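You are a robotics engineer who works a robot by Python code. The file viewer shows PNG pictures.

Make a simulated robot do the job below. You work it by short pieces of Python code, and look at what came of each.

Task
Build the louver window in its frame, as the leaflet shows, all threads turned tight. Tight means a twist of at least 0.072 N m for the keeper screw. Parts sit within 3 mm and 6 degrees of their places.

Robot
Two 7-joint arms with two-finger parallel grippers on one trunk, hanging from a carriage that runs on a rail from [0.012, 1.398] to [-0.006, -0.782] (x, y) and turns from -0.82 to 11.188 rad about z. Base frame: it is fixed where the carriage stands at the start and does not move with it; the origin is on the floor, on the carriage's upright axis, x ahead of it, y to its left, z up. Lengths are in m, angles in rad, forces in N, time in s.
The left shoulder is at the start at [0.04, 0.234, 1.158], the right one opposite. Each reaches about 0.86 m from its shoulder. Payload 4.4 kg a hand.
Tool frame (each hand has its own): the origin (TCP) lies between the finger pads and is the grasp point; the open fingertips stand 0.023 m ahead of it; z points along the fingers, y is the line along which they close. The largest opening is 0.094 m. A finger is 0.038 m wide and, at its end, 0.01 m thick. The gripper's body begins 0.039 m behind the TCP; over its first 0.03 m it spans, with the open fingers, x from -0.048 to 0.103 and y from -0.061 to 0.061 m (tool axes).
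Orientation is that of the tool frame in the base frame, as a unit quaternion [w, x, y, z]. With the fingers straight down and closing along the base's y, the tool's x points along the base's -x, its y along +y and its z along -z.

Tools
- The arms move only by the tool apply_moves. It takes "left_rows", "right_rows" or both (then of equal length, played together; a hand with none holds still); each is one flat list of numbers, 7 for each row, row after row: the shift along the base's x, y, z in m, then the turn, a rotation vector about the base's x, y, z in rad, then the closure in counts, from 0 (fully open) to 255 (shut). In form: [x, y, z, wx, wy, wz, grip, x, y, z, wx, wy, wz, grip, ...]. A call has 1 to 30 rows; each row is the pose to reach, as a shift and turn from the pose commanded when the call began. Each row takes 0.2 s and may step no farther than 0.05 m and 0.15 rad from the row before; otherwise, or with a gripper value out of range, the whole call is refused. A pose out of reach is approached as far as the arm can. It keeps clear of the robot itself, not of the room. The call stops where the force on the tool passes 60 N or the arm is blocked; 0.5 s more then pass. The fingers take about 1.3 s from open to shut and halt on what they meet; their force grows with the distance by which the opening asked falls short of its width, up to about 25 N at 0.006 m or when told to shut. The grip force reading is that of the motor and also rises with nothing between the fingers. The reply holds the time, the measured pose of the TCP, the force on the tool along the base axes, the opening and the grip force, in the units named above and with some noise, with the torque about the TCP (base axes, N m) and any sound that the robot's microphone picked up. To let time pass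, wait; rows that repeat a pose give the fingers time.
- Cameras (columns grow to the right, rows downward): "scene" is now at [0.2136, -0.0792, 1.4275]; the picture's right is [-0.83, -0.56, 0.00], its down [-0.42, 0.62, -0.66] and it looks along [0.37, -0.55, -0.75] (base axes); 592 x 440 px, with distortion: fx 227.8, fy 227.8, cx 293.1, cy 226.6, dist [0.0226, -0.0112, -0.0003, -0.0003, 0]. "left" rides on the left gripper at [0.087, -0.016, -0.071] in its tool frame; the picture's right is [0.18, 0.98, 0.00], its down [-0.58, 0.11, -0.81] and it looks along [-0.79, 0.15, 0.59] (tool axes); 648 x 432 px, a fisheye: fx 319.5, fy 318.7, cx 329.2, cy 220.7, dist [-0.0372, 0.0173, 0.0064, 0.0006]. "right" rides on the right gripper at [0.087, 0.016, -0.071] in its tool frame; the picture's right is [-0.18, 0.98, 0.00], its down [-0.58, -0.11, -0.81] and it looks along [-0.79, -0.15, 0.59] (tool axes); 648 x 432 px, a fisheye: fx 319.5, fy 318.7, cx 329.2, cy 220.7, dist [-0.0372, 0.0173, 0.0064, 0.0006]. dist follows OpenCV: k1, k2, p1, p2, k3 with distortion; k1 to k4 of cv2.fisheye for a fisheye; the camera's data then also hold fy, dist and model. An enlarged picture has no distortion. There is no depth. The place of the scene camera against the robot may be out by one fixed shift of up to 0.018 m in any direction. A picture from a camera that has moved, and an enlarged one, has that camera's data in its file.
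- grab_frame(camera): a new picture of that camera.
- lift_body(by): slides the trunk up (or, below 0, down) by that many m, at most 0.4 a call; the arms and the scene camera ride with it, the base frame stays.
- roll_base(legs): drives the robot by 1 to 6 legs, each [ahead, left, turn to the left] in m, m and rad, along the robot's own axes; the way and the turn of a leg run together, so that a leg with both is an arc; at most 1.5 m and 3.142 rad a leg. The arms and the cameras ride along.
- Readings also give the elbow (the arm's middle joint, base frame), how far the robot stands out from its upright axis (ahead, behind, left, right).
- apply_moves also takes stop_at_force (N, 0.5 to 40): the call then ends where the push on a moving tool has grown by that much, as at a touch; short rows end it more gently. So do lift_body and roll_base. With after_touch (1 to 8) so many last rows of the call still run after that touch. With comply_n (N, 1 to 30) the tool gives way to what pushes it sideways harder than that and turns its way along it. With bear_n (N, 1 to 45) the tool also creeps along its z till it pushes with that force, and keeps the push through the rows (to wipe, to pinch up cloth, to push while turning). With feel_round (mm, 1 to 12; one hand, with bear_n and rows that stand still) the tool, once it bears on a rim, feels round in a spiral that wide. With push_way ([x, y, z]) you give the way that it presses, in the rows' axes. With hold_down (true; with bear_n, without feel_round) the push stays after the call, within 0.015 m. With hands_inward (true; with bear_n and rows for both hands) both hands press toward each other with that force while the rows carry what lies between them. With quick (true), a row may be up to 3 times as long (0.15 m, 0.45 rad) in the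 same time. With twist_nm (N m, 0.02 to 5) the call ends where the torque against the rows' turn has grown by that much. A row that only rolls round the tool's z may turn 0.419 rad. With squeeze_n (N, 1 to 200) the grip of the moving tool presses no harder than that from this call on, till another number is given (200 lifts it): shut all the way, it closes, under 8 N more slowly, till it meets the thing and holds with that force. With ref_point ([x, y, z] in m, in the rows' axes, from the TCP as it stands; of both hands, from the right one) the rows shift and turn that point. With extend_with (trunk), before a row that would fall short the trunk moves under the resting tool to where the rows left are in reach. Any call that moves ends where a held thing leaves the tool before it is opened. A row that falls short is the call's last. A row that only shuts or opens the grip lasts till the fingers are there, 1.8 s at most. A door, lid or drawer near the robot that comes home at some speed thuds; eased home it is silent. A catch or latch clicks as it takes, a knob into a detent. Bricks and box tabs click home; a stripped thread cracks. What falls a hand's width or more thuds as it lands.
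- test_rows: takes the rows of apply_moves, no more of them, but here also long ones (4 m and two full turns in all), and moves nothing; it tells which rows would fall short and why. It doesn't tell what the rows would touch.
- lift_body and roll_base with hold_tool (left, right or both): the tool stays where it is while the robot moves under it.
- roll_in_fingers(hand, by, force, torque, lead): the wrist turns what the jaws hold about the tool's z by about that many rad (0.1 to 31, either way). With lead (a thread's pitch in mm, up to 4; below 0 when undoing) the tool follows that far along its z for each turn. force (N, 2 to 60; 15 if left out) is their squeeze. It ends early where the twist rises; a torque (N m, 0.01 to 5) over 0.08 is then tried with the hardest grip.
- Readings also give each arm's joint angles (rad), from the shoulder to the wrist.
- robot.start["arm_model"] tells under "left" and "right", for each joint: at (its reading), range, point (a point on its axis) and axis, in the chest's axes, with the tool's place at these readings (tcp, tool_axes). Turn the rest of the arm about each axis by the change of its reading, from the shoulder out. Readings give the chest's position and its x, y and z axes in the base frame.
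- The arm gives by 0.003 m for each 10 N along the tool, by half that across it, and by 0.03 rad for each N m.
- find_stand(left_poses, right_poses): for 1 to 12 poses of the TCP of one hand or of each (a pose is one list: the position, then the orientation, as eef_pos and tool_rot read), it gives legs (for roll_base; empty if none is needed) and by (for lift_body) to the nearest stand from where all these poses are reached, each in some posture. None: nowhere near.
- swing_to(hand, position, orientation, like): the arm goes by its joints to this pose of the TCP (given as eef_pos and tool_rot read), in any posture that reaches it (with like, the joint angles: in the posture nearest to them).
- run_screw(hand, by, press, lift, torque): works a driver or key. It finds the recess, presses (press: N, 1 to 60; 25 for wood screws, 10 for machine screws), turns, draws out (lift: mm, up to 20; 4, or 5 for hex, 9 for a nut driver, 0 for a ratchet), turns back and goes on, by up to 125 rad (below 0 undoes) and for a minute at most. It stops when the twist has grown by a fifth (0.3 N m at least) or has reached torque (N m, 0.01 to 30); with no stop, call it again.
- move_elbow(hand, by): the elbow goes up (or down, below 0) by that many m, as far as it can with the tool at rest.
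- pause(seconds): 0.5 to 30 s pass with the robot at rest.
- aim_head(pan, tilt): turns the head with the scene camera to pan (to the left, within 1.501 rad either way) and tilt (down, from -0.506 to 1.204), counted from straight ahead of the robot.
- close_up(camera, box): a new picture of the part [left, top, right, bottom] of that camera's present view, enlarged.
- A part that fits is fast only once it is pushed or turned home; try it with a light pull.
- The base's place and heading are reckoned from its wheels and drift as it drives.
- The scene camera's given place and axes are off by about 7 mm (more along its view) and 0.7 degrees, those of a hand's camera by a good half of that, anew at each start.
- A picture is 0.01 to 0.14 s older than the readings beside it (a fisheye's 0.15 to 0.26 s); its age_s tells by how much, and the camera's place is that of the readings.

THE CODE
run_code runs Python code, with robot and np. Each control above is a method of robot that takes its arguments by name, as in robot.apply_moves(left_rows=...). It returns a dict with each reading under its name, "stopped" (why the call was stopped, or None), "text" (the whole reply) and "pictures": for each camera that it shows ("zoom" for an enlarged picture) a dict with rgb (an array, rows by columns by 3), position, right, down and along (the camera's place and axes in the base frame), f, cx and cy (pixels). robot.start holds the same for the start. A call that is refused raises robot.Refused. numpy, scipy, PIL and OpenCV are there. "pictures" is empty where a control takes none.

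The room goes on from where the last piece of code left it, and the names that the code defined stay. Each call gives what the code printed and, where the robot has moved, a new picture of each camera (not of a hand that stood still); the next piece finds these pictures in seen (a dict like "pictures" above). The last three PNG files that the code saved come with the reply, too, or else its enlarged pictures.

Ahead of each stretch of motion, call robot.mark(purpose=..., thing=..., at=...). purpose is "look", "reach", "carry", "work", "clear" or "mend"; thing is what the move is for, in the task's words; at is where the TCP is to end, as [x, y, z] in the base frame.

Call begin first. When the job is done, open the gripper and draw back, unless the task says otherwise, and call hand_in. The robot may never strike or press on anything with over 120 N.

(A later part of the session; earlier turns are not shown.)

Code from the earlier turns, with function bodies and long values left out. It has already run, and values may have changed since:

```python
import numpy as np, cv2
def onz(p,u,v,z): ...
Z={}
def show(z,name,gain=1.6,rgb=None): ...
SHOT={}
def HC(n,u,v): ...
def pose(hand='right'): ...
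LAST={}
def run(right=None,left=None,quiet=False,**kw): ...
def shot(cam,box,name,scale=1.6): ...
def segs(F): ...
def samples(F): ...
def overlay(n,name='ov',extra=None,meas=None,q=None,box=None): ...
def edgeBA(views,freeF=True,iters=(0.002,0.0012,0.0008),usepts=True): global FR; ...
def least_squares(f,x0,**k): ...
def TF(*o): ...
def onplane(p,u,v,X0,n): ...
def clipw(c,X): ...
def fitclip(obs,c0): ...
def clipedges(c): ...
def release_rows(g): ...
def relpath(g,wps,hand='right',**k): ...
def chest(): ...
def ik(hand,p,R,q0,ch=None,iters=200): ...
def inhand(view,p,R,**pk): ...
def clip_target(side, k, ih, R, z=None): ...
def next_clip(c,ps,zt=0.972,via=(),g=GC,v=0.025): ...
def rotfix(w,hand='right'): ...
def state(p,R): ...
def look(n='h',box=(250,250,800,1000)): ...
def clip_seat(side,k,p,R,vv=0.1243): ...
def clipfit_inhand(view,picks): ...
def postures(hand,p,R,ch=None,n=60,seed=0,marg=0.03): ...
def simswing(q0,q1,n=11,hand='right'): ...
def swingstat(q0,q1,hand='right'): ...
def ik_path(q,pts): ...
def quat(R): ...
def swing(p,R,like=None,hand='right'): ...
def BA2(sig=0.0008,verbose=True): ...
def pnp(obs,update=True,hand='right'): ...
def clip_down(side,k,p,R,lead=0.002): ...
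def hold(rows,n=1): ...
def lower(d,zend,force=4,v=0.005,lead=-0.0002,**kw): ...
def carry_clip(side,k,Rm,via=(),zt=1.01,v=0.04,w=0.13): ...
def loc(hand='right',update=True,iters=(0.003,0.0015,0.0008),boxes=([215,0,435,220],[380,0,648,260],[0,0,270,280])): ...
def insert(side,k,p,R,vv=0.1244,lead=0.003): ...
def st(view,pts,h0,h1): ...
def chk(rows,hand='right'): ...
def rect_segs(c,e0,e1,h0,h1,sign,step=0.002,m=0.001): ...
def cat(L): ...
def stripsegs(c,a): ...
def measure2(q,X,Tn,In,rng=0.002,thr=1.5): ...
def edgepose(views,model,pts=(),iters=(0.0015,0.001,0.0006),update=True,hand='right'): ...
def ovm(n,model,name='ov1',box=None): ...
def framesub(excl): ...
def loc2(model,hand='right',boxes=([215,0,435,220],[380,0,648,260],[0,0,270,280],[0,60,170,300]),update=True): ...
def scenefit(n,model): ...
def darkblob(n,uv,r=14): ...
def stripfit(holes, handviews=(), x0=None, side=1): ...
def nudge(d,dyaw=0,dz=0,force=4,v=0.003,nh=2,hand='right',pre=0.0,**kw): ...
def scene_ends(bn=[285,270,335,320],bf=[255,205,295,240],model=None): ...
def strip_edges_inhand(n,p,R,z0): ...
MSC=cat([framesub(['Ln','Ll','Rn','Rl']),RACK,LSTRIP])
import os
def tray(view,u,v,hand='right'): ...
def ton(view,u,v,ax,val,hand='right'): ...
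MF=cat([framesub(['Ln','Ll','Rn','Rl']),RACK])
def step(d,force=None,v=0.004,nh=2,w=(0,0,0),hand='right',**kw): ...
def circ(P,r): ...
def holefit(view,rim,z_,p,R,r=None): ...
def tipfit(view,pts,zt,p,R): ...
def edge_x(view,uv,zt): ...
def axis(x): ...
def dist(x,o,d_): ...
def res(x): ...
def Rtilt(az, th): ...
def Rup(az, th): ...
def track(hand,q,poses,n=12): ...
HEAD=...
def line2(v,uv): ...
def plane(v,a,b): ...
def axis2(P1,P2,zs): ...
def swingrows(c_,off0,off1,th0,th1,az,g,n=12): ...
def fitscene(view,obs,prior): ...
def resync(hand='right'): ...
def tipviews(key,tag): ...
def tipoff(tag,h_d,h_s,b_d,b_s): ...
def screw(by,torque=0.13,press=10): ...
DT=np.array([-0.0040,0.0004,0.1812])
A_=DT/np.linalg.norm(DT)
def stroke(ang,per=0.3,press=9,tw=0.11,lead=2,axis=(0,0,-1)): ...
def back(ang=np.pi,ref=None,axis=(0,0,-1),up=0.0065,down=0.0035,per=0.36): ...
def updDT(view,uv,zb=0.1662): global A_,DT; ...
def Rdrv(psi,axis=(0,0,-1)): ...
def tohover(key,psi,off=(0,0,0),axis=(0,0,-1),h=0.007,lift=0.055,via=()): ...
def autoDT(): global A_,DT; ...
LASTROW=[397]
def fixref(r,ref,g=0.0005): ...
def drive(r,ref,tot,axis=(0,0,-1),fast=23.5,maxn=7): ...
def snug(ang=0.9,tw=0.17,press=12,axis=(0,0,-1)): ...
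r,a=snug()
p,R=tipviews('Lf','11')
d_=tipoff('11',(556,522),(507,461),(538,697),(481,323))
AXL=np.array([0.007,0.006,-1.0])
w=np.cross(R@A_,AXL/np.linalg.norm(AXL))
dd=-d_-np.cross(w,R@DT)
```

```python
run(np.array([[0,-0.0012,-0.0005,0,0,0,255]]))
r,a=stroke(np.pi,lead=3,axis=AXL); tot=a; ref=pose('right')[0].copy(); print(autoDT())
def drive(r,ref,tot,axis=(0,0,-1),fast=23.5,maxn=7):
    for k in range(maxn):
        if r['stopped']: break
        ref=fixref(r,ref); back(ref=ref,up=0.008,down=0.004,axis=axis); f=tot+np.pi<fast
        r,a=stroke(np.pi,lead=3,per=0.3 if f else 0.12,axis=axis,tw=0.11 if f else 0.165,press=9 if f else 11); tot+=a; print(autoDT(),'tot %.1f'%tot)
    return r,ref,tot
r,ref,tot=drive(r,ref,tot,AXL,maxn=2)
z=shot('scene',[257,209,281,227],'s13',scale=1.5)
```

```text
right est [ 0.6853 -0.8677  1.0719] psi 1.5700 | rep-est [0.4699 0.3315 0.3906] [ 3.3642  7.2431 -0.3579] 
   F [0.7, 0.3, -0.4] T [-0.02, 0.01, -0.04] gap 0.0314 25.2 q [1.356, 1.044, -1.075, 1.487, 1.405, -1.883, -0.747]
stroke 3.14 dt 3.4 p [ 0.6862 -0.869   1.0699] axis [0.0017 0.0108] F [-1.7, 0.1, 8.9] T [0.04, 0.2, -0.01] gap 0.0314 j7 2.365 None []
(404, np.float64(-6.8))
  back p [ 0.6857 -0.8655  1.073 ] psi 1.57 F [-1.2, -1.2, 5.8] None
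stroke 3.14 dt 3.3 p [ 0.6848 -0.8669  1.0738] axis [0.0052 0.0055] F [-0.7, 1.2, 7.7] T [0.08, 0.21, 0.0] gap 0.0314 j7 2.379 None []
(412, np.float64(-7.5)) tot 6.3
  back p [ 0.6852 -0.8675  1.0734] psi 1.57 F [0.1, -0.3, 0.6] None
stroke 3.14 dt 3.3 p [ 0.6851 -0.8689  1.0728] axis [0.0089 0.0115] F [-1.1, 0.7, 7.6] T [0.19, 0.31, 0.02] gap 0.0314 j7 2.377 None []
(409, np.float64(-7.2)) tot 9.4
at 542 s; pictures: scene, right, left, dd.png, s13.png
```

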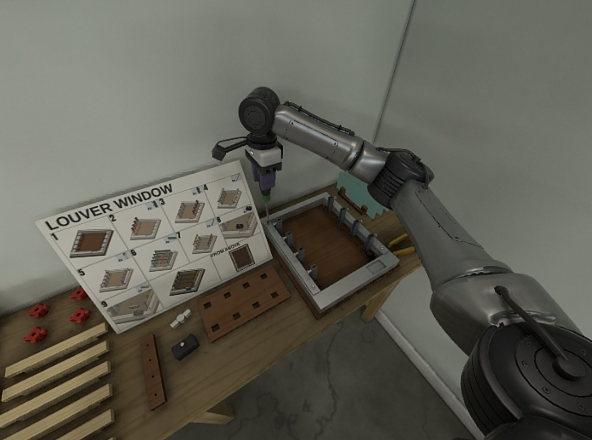

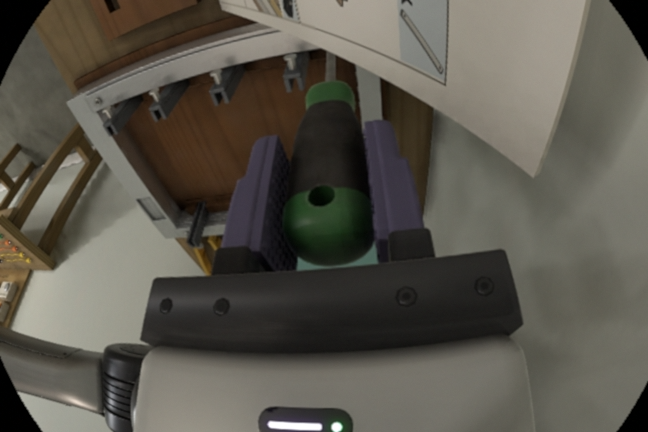

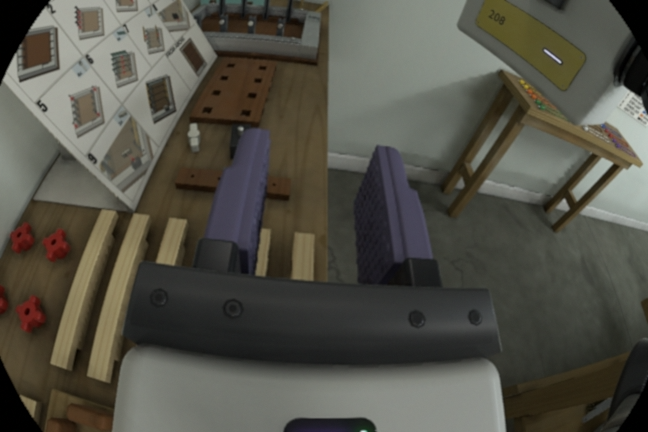

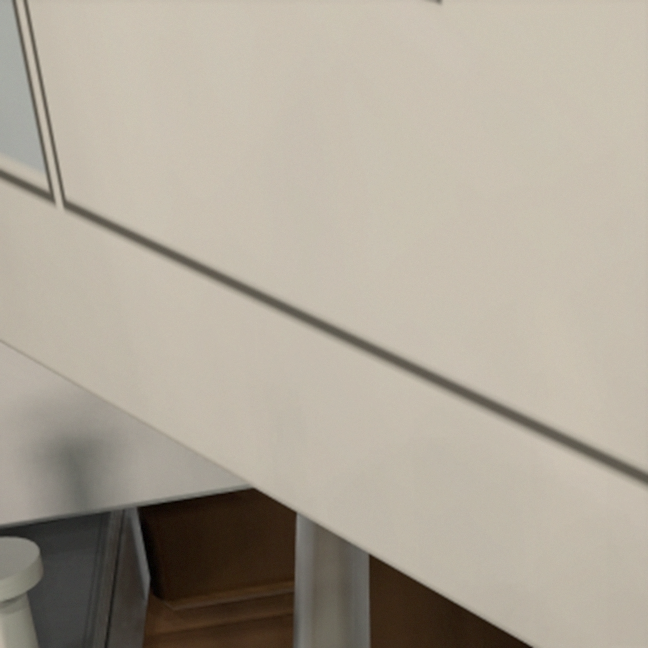

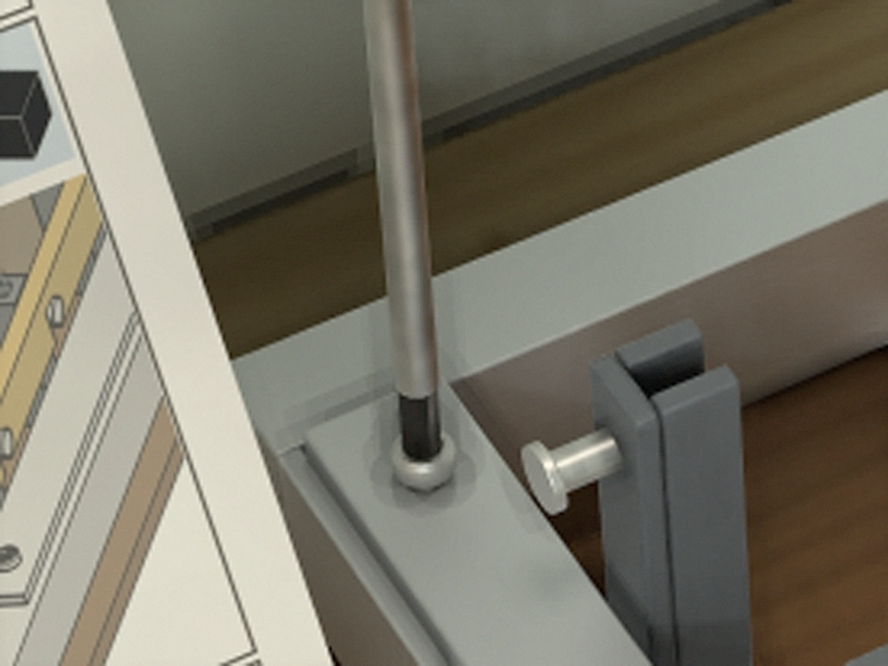

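```python
def hanghole():
    z=shot('right',[300,180,345,225],'hh',scale=0.5); os.remove('hh.png'); g=z['rgb'].astype(float); m=(g[...,1]-0.5*(g[...,0]+g[...,2])); 
    v=cv2.GaussianBlur(g.sum(2),(0,0),40); v[:150]=1e9; v[:,:150]=1e9; v[:,480:]=1e9; v[520:]=1e9; i,j=np.unravel_index(np.argmin(v),v.shape); return round(300+j/14.4,1),round(180+i/14.4,1)
ZB=[0.1692]
def autoDT():
    z=shot('right',[305,10,355,60],'dd',scale=1.0); g=z['rgb'].astype(float).mean(2); pr_=np.convolve(g[:,326:340].mean(1),np.ones(3)/3,'same')
    gr=np.log(pr_[4:]+5)-np.log(pr_[:-4]+5); lo=LASTROW[0]-22; i=lo+int(np.argmax(gr[lo:lo+44]))+2; LASTROW[0]=i
    global DT,A_
    b=ton('dd',332,i+31,2,ZB[0]); b[1]=0.0002; DT=b*((ZB[0]+0.0145)/ZB[0]); A_=DT/np.linalg.norm(DT); return i,round(DT[0]*1000,1)
LASTROW=[398]; print(hanghole())
def drive(r,ref,tot,axis=(0,0,-1),fast=23.5,maxn=7):
    for k in range(maxn):
        if r['stopped']: break
        ref=fixref(r,ref); back(ref=ref,up=0.008,down=0.004,axis=axis); print('   ',autoDT(),hanghole()); f=tot+np.pi<fast
        r,a=stroke(np.pi,lead=3,per=0.3 if f else 0.12,axis=axis,tw=0.11 if f else 0.165,press=9 if f else 11); tot+=a; hh=hanghole(); print('tot %.1f'%tot,hh)
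        if hh[1]<192: break
    return r,ref,tot
r,ref,tot=drive(r,ref,tot,AXL,maxn=3)
z=shot('scene',[257,209,281,227],'s13',scale=1.5)
```

```text
(np.float64(321.5), np.float64(199.9))
  back p [ 0.6846 -0.8665  1.072 ] psi 1.57 F [0.2, -0.3, -0.4] None
    (395, np.float64(-7.3)) (np.float64(321.7), np.float64(199.4))
stroke 3.14 dt 3.3 p [ 0.6864 -0.8691  1.0728] axis [0.0022 0.0121] F [-1.5, 0.1, 7.3] T [0.2, 0.23, 0.03] gap 0.0314 j7 2.368 None []
tot 12.6 (np.float64(321.5), np.float64(200.1))
  back p [ 0.6839 -0.8671  1.0743] psi 1.58 F [-0.7, -0.8, 8.1] None
    (389, np.float64(-6.8)) (np.float64(321.7), np.float64(199.5))
stroke 3.15 dt 3.3 p [ 0.6845 -0.8673  1.0711] axis [0.014  0.0045] F [-0.2, 0.0, 7.6] T [0.06, 0.05, 0.01] gap 0.0314 j7 2.377 None []
tot 15.7 (np.float64(321.5), np.float64(200.2))
  back p [ 0.6825 -0.867   1.0724] psi 1.57 F [0.4, -0.6, 2.2] None
    (388, np.float64(-6.7)) (np.float64(321.7), np.float64(199.6))
stroke 3.15 dt 3.3 p [ 0.6846 -0.8663  1.0716] axis [0.0088 0.0045] F [-0.2, 0.7, 8.5] T [0.05, -0.04, 0.04] gap 0.0314 j7 2.389 None []
tot 18.8 (np.float64(321.5), np.float64(200.2))
at 561 s; pictures: scene, left, dd.png, s13.png
```

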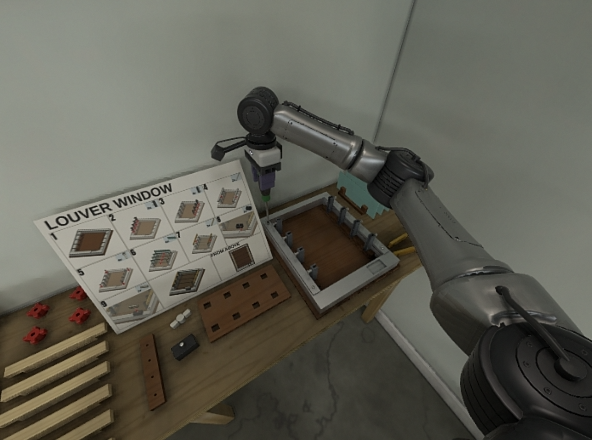

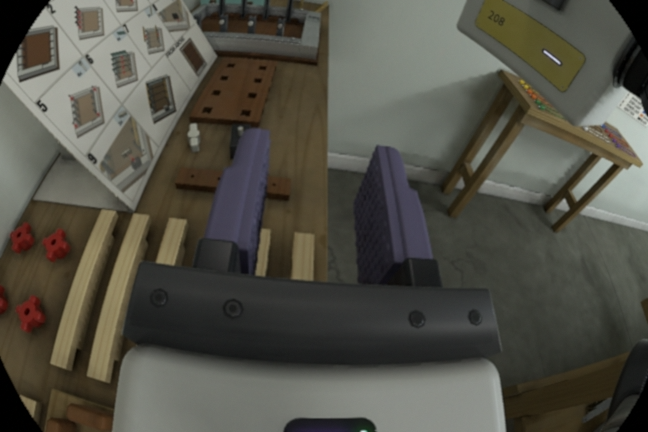

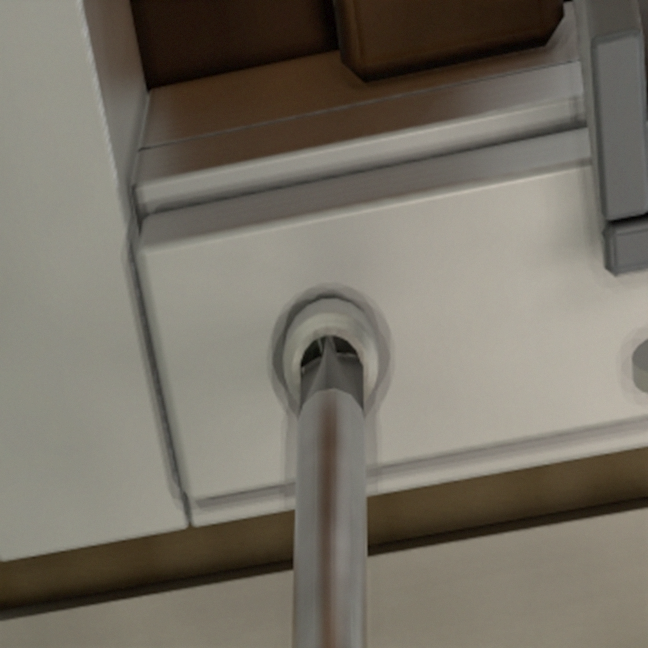

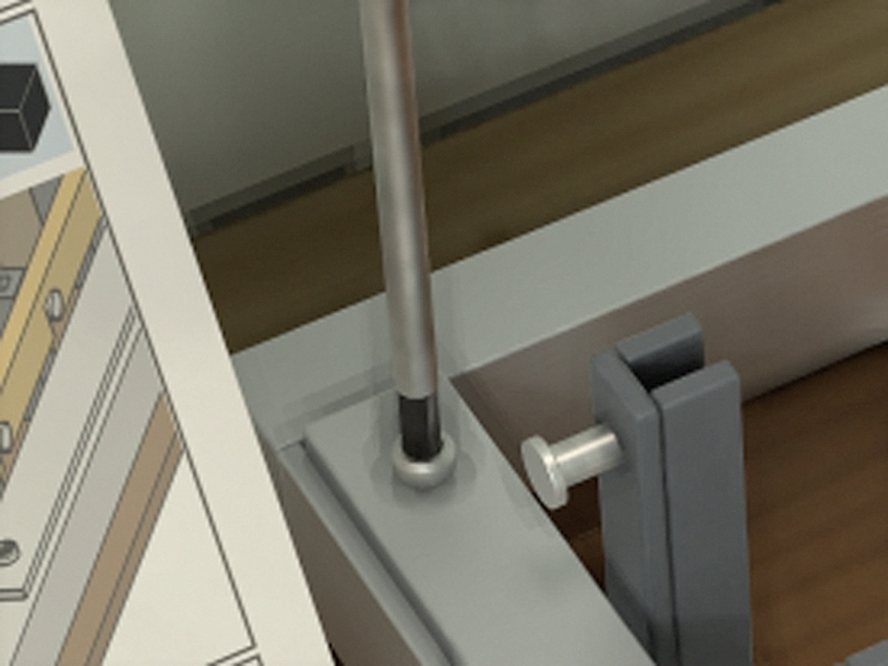

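```python
r,ref,tot=drive(r,ref,tot,AXL,maxn=5)
z=shot('scene',[257,209,281,227],'s13',scale=1.5)
```

```text
back p [ 0.6823 -0.8676  1.075 ] psi 1.58 F [-0.6, -0.4, 6.7] None
    (389, np.float64(-6.8)) (np.float64(321.7), np.float64(199.7))
stroke 3.14 dt 3.2 p [ 0.6843 -0.8664  1.071 ] axis [0.0165 0.0104] F [0.3, -0.1, 6.2] T [0.2, -0.2, 0.0] gap 0.0314 j7 2.375 None []
tot 22.0 (np.float64(321.5), np.float64(200.1))
  back p [ 0.6832 -0.8686  1.0716] psi 1.57 F [1.6, -0.5, 0.9] None
    (394, np.float64(-7.2)) (np.float64(321.6), np.float64(199.6))
stroke 3.14 dt 6.6 p [ 0.6842 -0.8677  1.0708] axis [0.0145 0.0084] F [1.8, 2.2, 10.0] T [0.19, -0.29, 0.01] gap 0.0316 j7 2.384 None []
tot 25.1 (np.float64(321.5), np.float64(200.3))
  back p [ 0.6819 -0.8674  1.072 ] psi 1.57 F [0.5, -0.3, 6.4] None
    (378, np.float64(-5.8)) (np.float64(321.6), np.float64(199.9))
stroke 3.14 dt 6.4 p [ 0.6839 -0.8675  1.07  ] axis [0.0141 0.0068] F [1.5, -0.4, 9.0] T [-0.01, -0.29, 0.08] gap 0.0316 j7 2.377 None []
tot 28.3 (np.float64(321.5), np.float64(200.6))
  back p [ 0.6833 -0.8672  1.0692] psi 1.57 F [-0.7, -0.3, 4.3] None
    (381, np.float64(-6.1)) (np.float64(321.6), np.float64(199.9))
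stroke 1.27 dt 6.0 p [ 0.6823 -0.866   1.0704] axis [0.0247 0.0022] F [0.5, 0.3, -0.8] T [0.09, -0.1, -0.01] gap 0.0316 j7 0.529 stopped in row 15 (right hand): the torque grew by the amount asked; the commanded pose is now the measured one []
tot 29.5 (np.float64(310.4), np.float64(190.4))
at 594 s; pictures: scene, right, left, dd.png, s13.png
```

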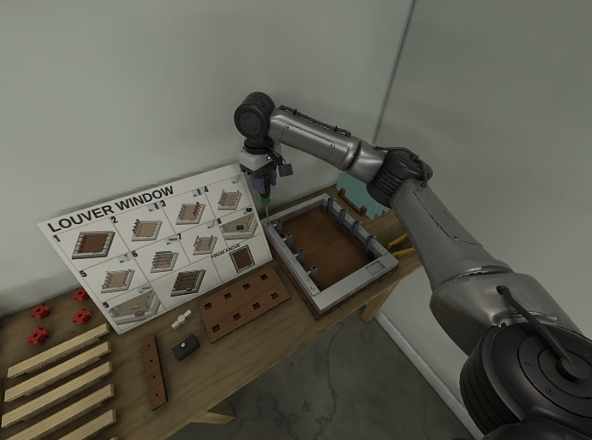

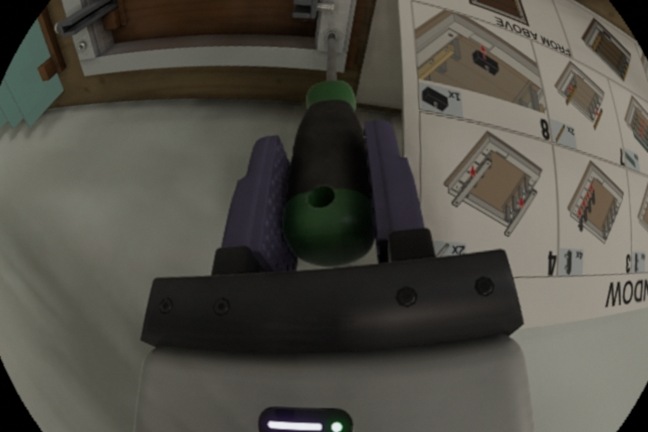

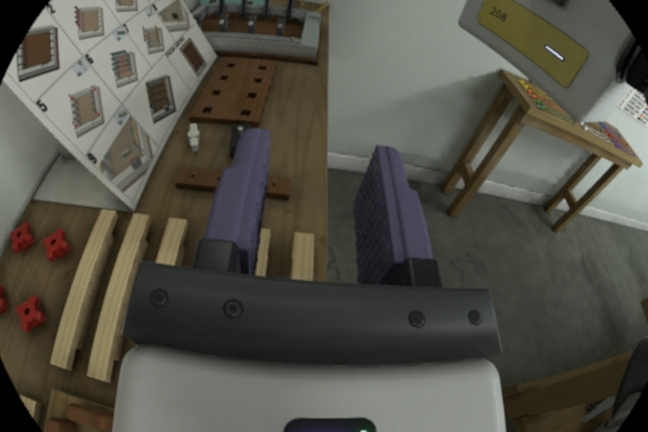

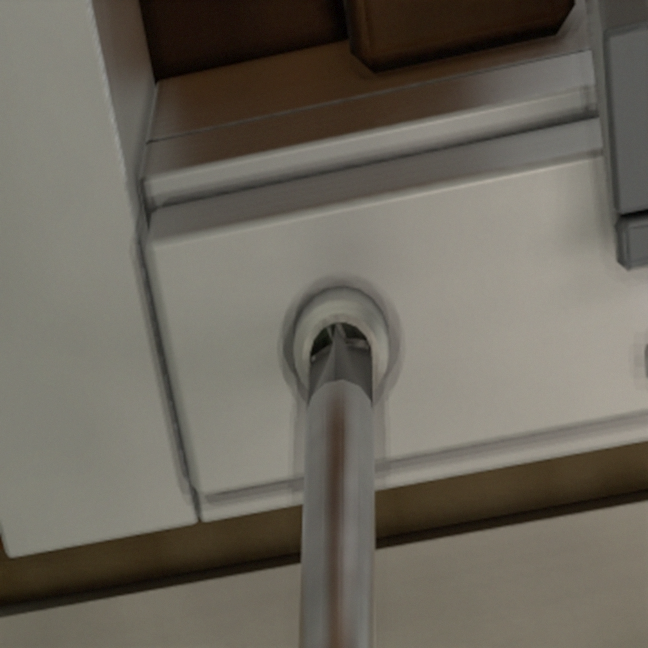

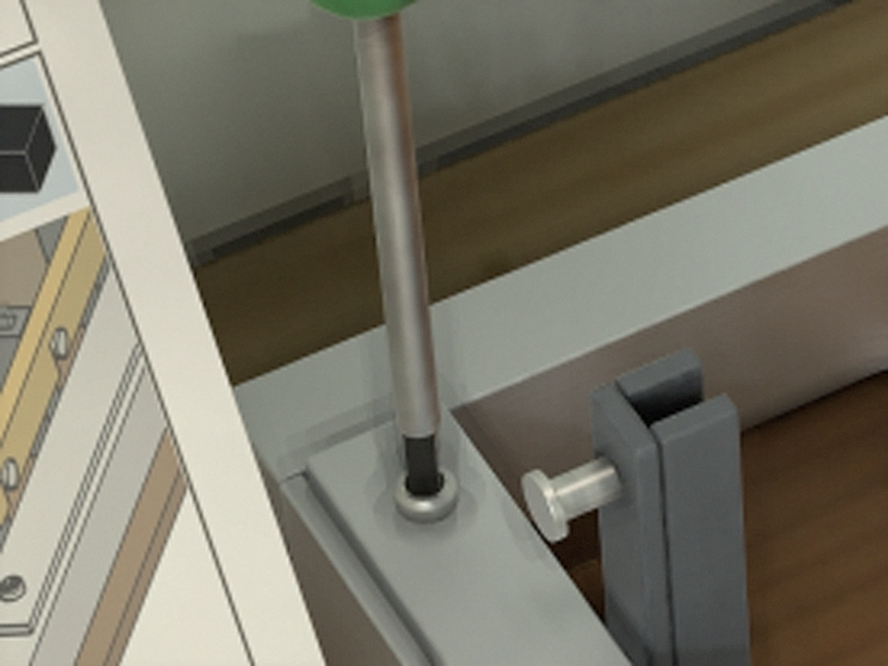

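```python
resync(); p,R=loc2(MF)
for k in HEAD: HEAD[k][2]=0.8886
DT=np.array([-0.0060,0.0006,0.1837]); A_=DT/np.linalg.norm(DT)
tohover('Ln',np.pi/2,off=(0,0,0.002),h=0.005,lift=0.058)
p,R=tipviews('Ln','14')
```

```text
L79 n [50, 142, 155, 174] med 0.23050504526146737 true [ 0.6826 -0.8674  1.071 ] psi 0.2933 [-0.0075 -0.0084] -est [ 0.2912 -1.4131  0.6029] -rep [ 0.3 -1.4  0.6]
14 every row is in reach
right est [ 0.431  -0.8627  1.0794] psi 1.5707 | rep-est [-1.6995  1.0824 -2.5421] [-7.6539  3.0144  3.2067] 
   F [-0.3, -0.1, -1.2] T [-0.01, -0.03, 0.02] gap 0.0316 24.9 q [1.271, 1.386, -1.023, 2.424, 1.723, -1.815, -0.101]
L80 n [115, 113, 268, 270] med 0.26511813126316625 true [ 0.4305 -0.8623  1.0777] psi 1.5740 [-0.0023 -0.0388] -est [-0.5067  0.3148 -1.6733] -rep [ 1.2 -0.8  0.9]
scene n 607 med px 0.09161340056513445 [-0.6978 -2.0968  0.4217 -3.6249  1.6272 -0.5495]
head px [514.5315 542.8584] [503.7588 453.7274] black px [538.7387 665.5896] [528.9117 371.8667] tip-head [-1.5563 -0.8168  5.3332]
at 597 s; pictures: scene, right, left, d14.png, s14.png
```

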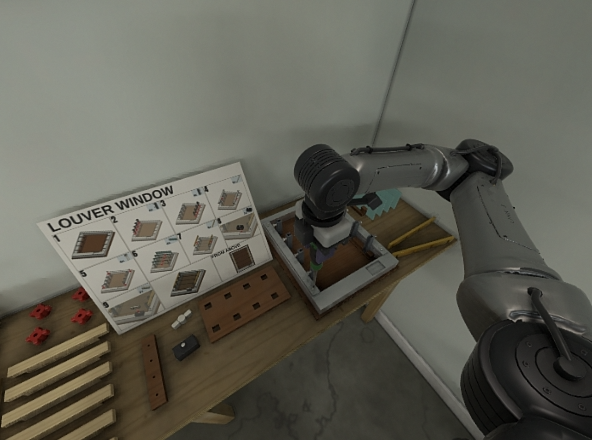

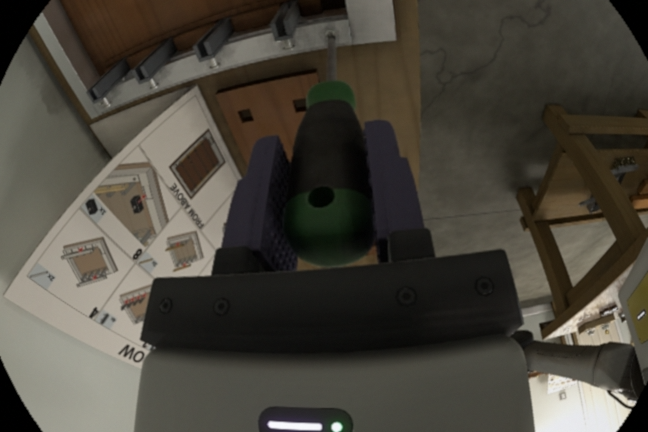

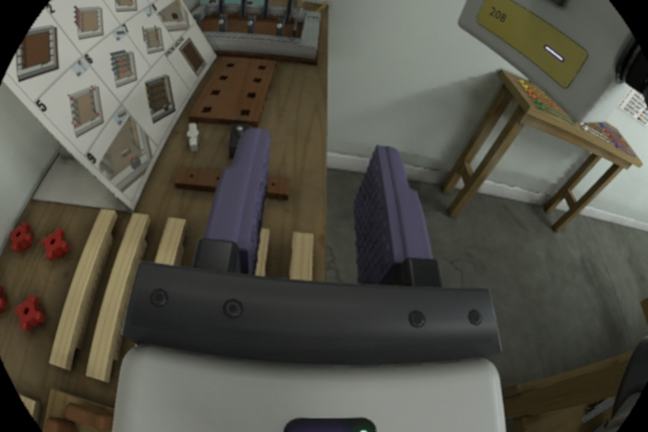

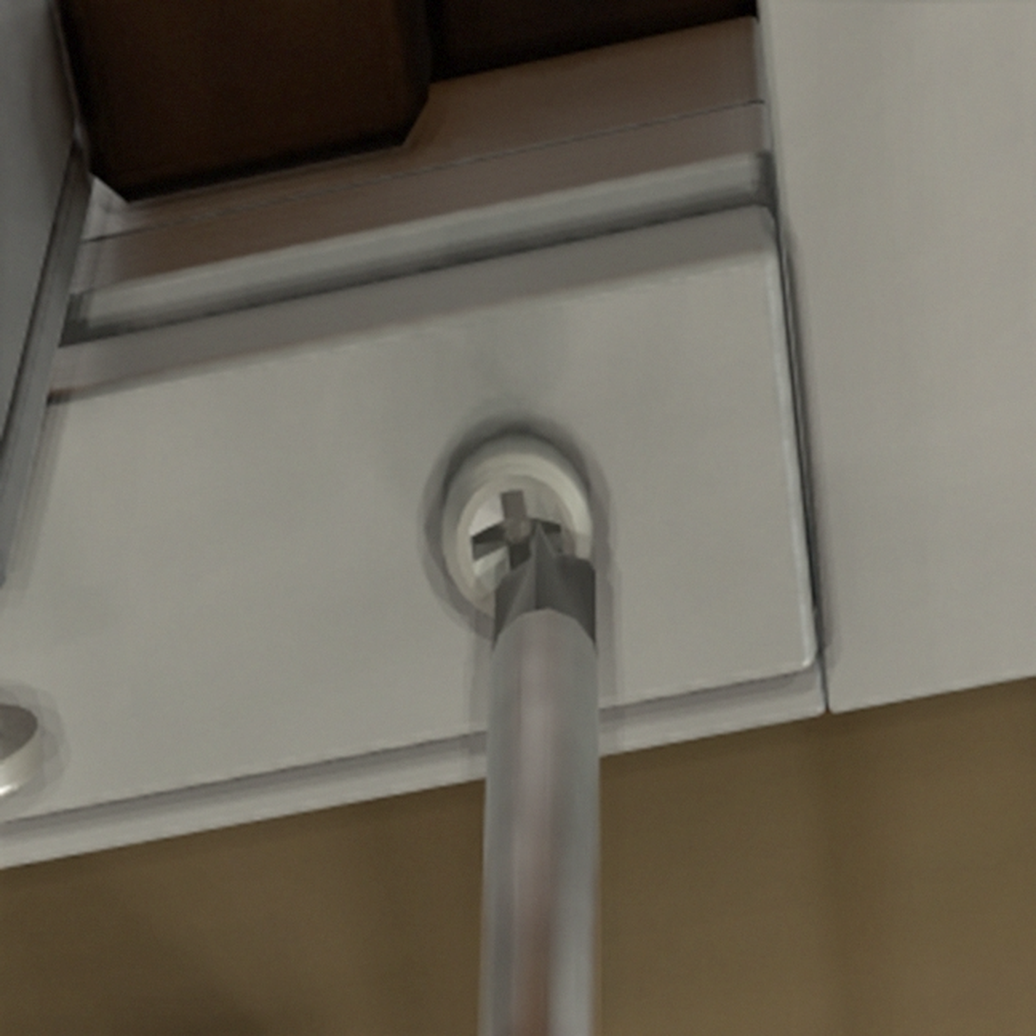

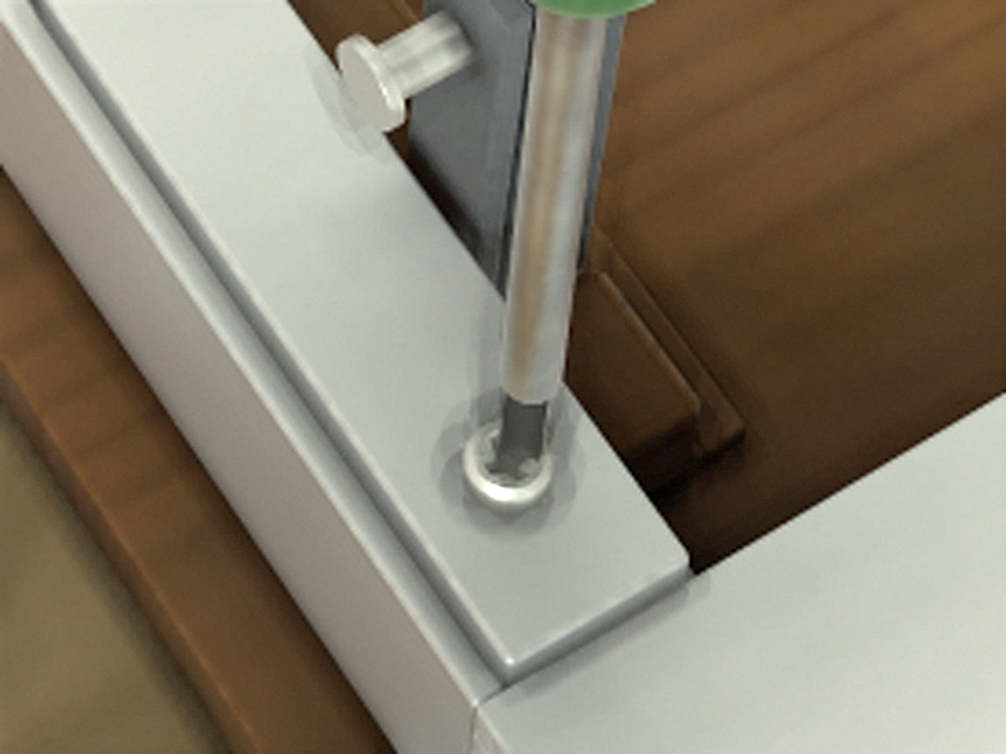

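```python
d_=tipoff('14',(517,543),(509,455),(545,657),(534,381))
robot.mark(purpose='work',thing='keeper screw',at=[0.4308,-0.8626,1.07])
step([-d_[0],-d_[1],-d_[2]+0.0002],nh=1)
r,a=stroke(2.6,per=0.1,press=11,tw=0.165,lead=3)
shot('right',[305,10,355,60],'d15',scale=1.0)
```

```text
head [ 0.4307 -0.8628  0.889 ] [0.19 0.19] black [ 0.429  -0.863   0.9075] [0.18 0.18] tool [ -5.9097   1.1332 170.1211] tip-head [-1.7495 -0.7678  4.0476]
right est [ 0.4323 -0.8616  1.0739] psi 1.5707 | rep-est [-0.8988  2.3452 -1.5735] [-8.132   3.7739  2.0239] 
   F [0.4, -0.5, -0.6] T [0.02, 0.02, -0.01] gap 0.0316 24.6 q [1.262, 1.381, -1.03, 2.421, 1.709, -1.808, -0.101]
stroke 0.48 dt 3.1 p [ 0.4321 -0.8601  1.0704] axis [ 0.0014 -0.0157] F [0.5, -0.3, -0.2] T [0.01, -0.06, 0.01] gap 0.0316 j7 0.382 stopped in row 9 (right hand): the torque grew by the amount asked; the commanded pose is now the measured one []
at 601 s; pictures: scene, right, d15.png
```

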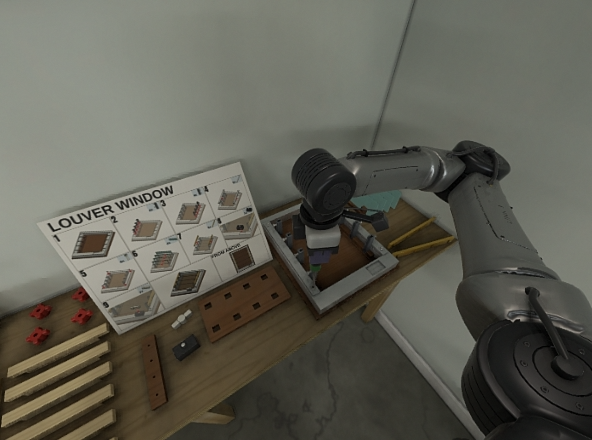

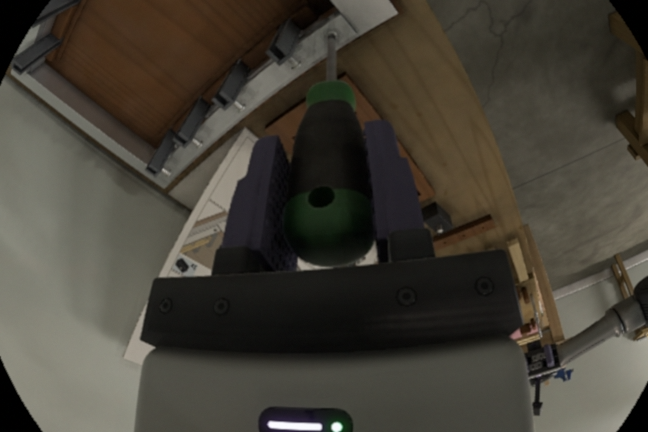

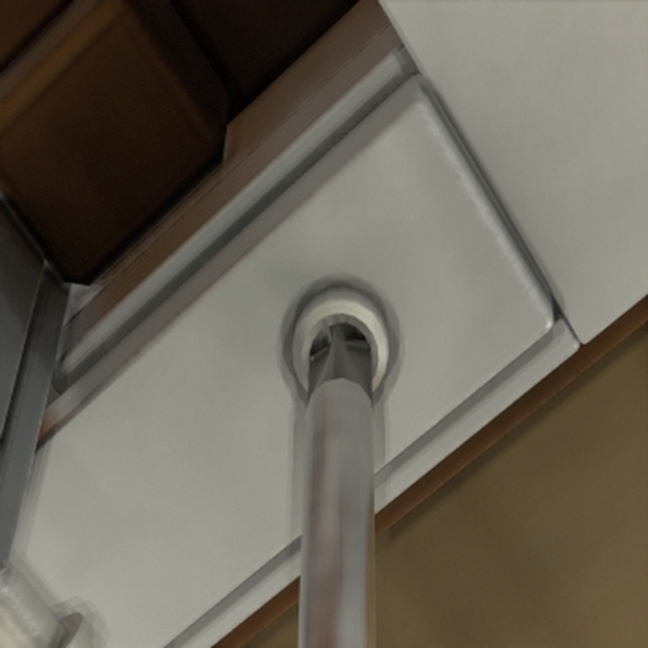

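```python
resync(); p,R=loc2(MF)
DT=np.array([-0.0060,0.0009,0.1842]); A_=DT/np.linalg.norm(DT)
tohover('Rn',1.28,off=(0,0.0008,0.0),h=0.005,lift=0.022)
p,R=tipviews('Rn','16')
```

```text
L81 n [83, 91, 298, 298] med 0.4093556068230574 true [ 0.431  -0.8603  1.0708] psi 1.0918 [-0.011  -0.0456] -est [-1.1197 -0.1532  0.4782] -rep [-1.1 -0.2  0.5]
10 every row is in reach
right est [ 0.4277 -1.107   1.0779] psi 1.2799 | rep-est [-0.5829  1.2924 -1.2461] [ 0.0991  5.9991 -1.3747] 
   F [-0.2, -0.5, -0.4] T [0.02, 0.01, 0.01] gap 0.0316 24.8 q [1.271, 2.082, -1.213, 2.19, 1.723, -1.59, -0.71]
L82 n [155, 201, 253, 311] med 0.6696408492355341 true [ 0.4262 -1.1069  1.0773] psi 1.2783 [-0.0099 -0.0317] -est [-1.4501  0.137  -0.607 ] -rep [-0.9 -1.2  0.6]
scene n 687 med px 0.09857096581163086 [-1.3294 -2.0022  0.6131 -3.4992  2.4122 -0.7275]
head px [498.2573 525.5515] [503.6613 456.5152] black px [543.8948 660.5994] [558.6504 377.096 ] tip-head [-2.4136  1.099   4.3956]
at 604 s; pictures: scene, right, left, d16.png, s16.png
```

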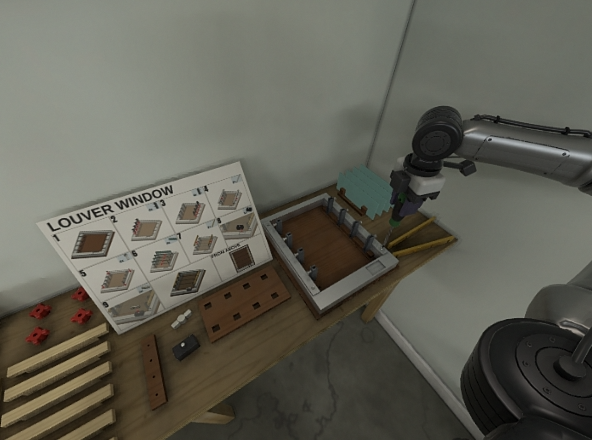

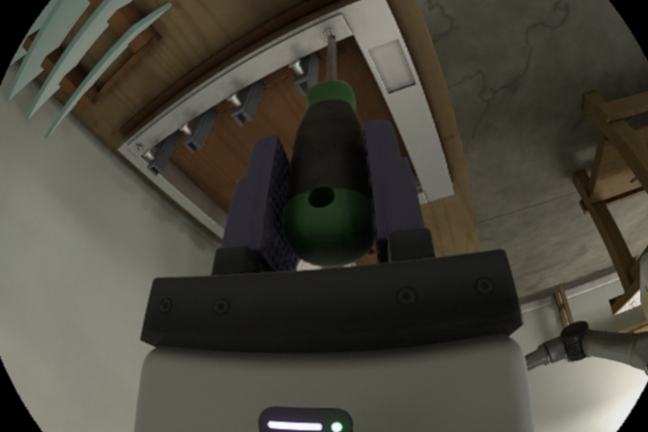

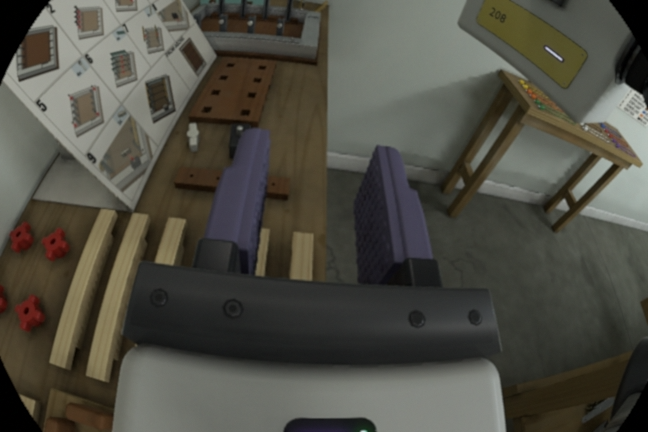

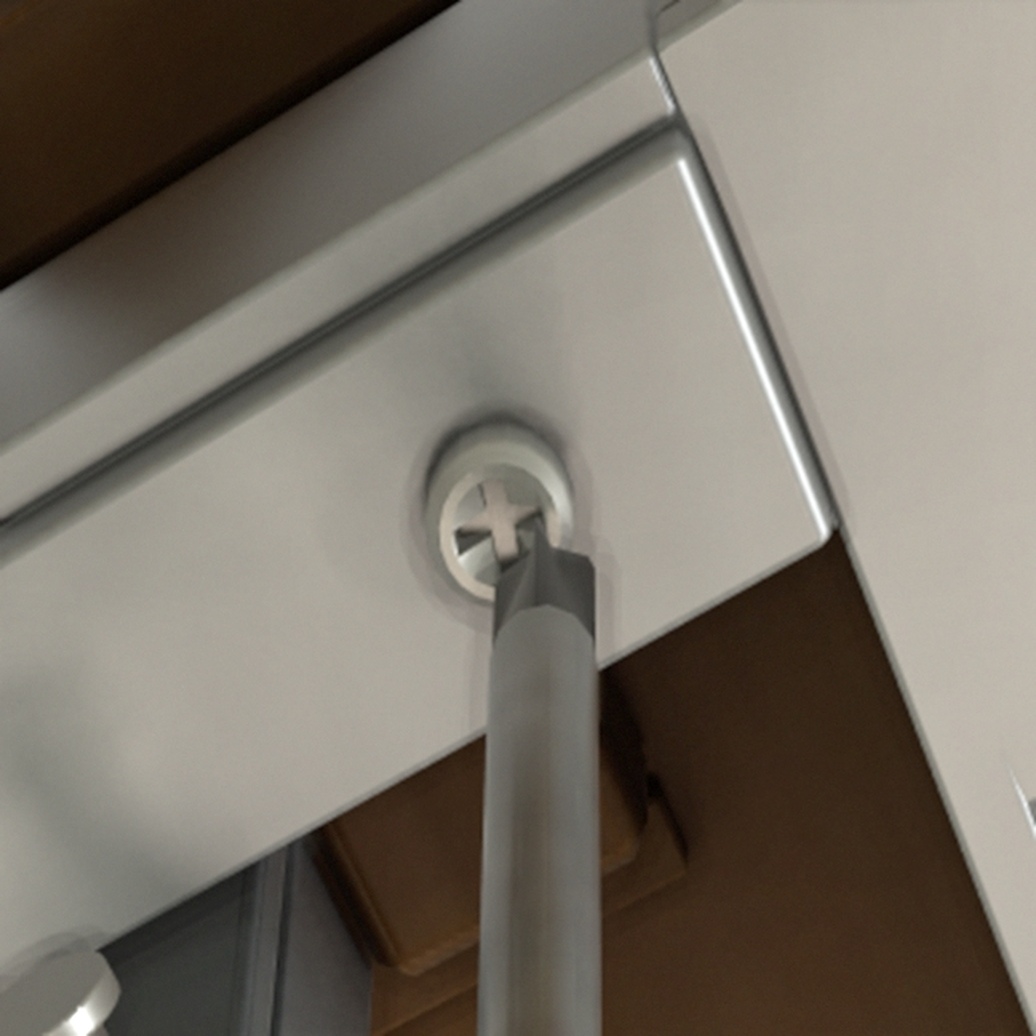

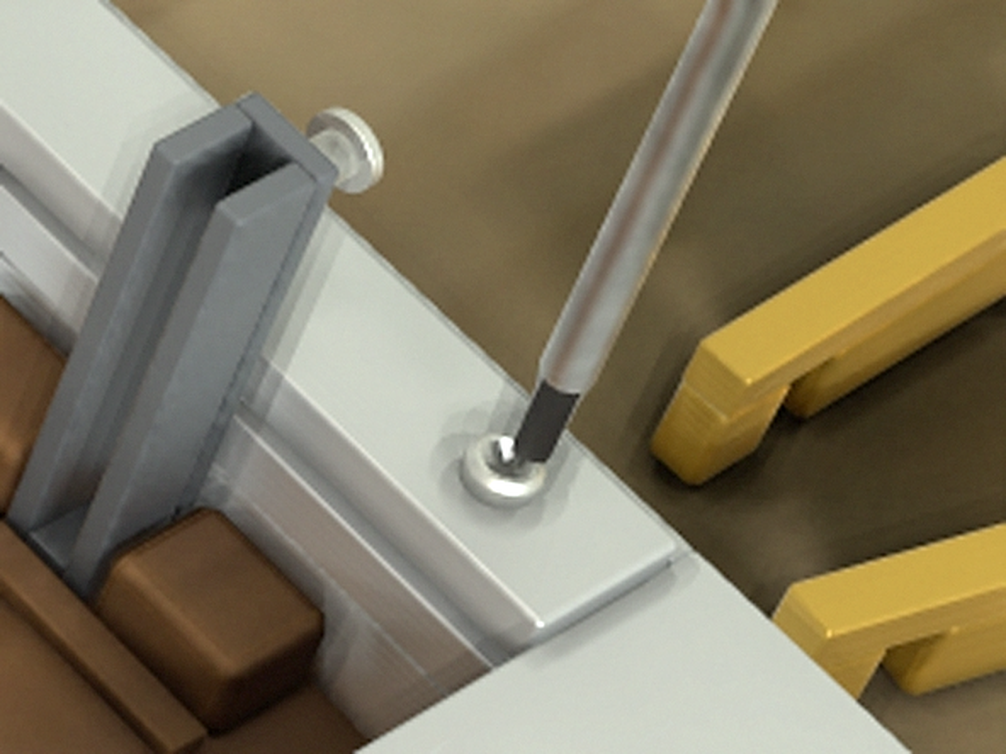

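```python
d_=tipoff('16',(499,534),(506,457),(545,653),(567,371))
robot.mark(purpose='work',thing='keeper screw',at=[0.4277,-1.1078,1.07])
step([-d_[0],-d_[1],-d_[2]+0.0002],nh=1)
r,a=stroke(2.6,per=0.1,press=11,tw=0.165,lead=3)
shot('right',[305,10,355,60],'d17',scale=1.0)
```

```text
head [ 0.4275 -1.1076  0.8891] [0.22 0.22] black [ 0.4251 -1.1069  0.9085] [0.07 0.07] tool [ -5.2781   1.0358 168.7285] tip-head [-2.6052  0.2647  4.9   ]
right est [ 0.4288 -1.1072  1.0726] psi 1.2799 | rep-est [-0.2281  0.9552  1.1956] [ 0.3914  8.221  -1.0373] 
   F [0.2, 0.3, -1.5] T [0.0, 0.0, -0.01] gap 0.0316 25.1 q [1.267, 2.077, -1.223, 2.189, 1.716, -1.578, -0.709]
stroke 0.45 dt 3.4 p [ 0.4283 -1.107   1.0706] axis [-0.0003 -0.0016] F [1.7, 0.2, -0.3] T [-0.08, -0.08, 0.04] gap 0.0316 j7 -0.265 stopped in row 9 (right hand): the torque grew by the amount asked; the commanded pose is now the measured one []
at 608 s; pictures: scene, right, d17.png
```

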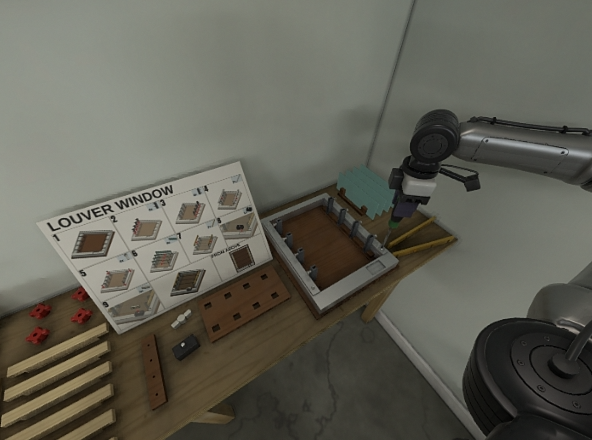

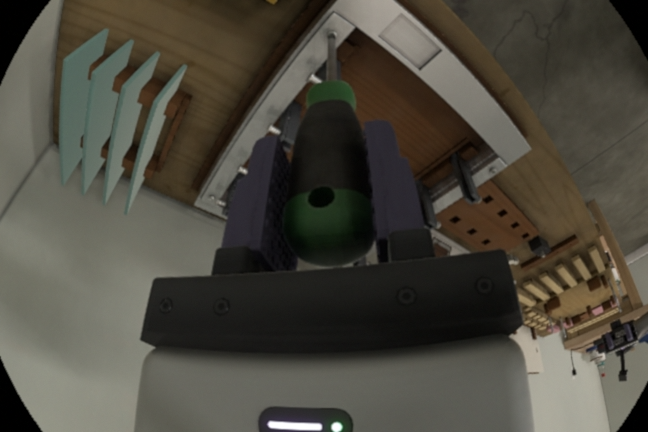

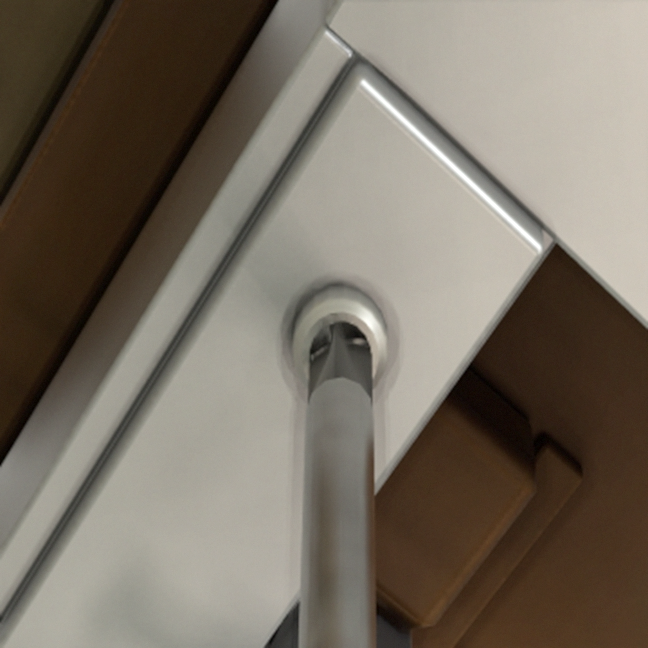

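```python
resync(); p,R=loc2(MF)
shot('right',[40,15,200,225],'g_e'); SHOT[Z['g_e']['shot']]=SHOT[Z[LAST['names'][0]]['shot']].copy()
shot('scene',[230,170,410,330],'sc_b',scale=1.0); scenefit('sc_b',MSC); os.remove('sc_b.png')
show(Z['lb_a'],'lb_a',gain=1.8)
for nm,uv in [('near top L',(358,800)),('near top R',(378,826)),('far top L',(1012,401)),('far top R',(1038,421))]: print(nm,onz(*HC('sc_d2',*uv),0.859))
show(Z['sc_d2'],'sc_d2',gain=1.6)
```

```text
L83 n [125, 352, 137, 163] med 0.5864802872131755 true [ 0.4279 -1.1076  1.0701] psi 0.8228 [-0.0186 -0.027 ] -est [-0.411  -0.6012 -0.4788] -rep [-0.4 -0.6 -0.5]
scene n 681 med px 0.09602282188943716 [-1.3298 -1.9012  0.5103 -3.7076  2.3319 -0.5325]
near top L [ 0.4375 -1.1651  0.859 ]
near top R [ 0.4303 -1.1635  0.859 ]
far top L [ 0.4388 -1.3889  0.859 ]
far top R [ 0.4313 -1.3885  0.859 ]
at 608 s; pictures: g_e.png, lb_a.png, sc_d2.png
```

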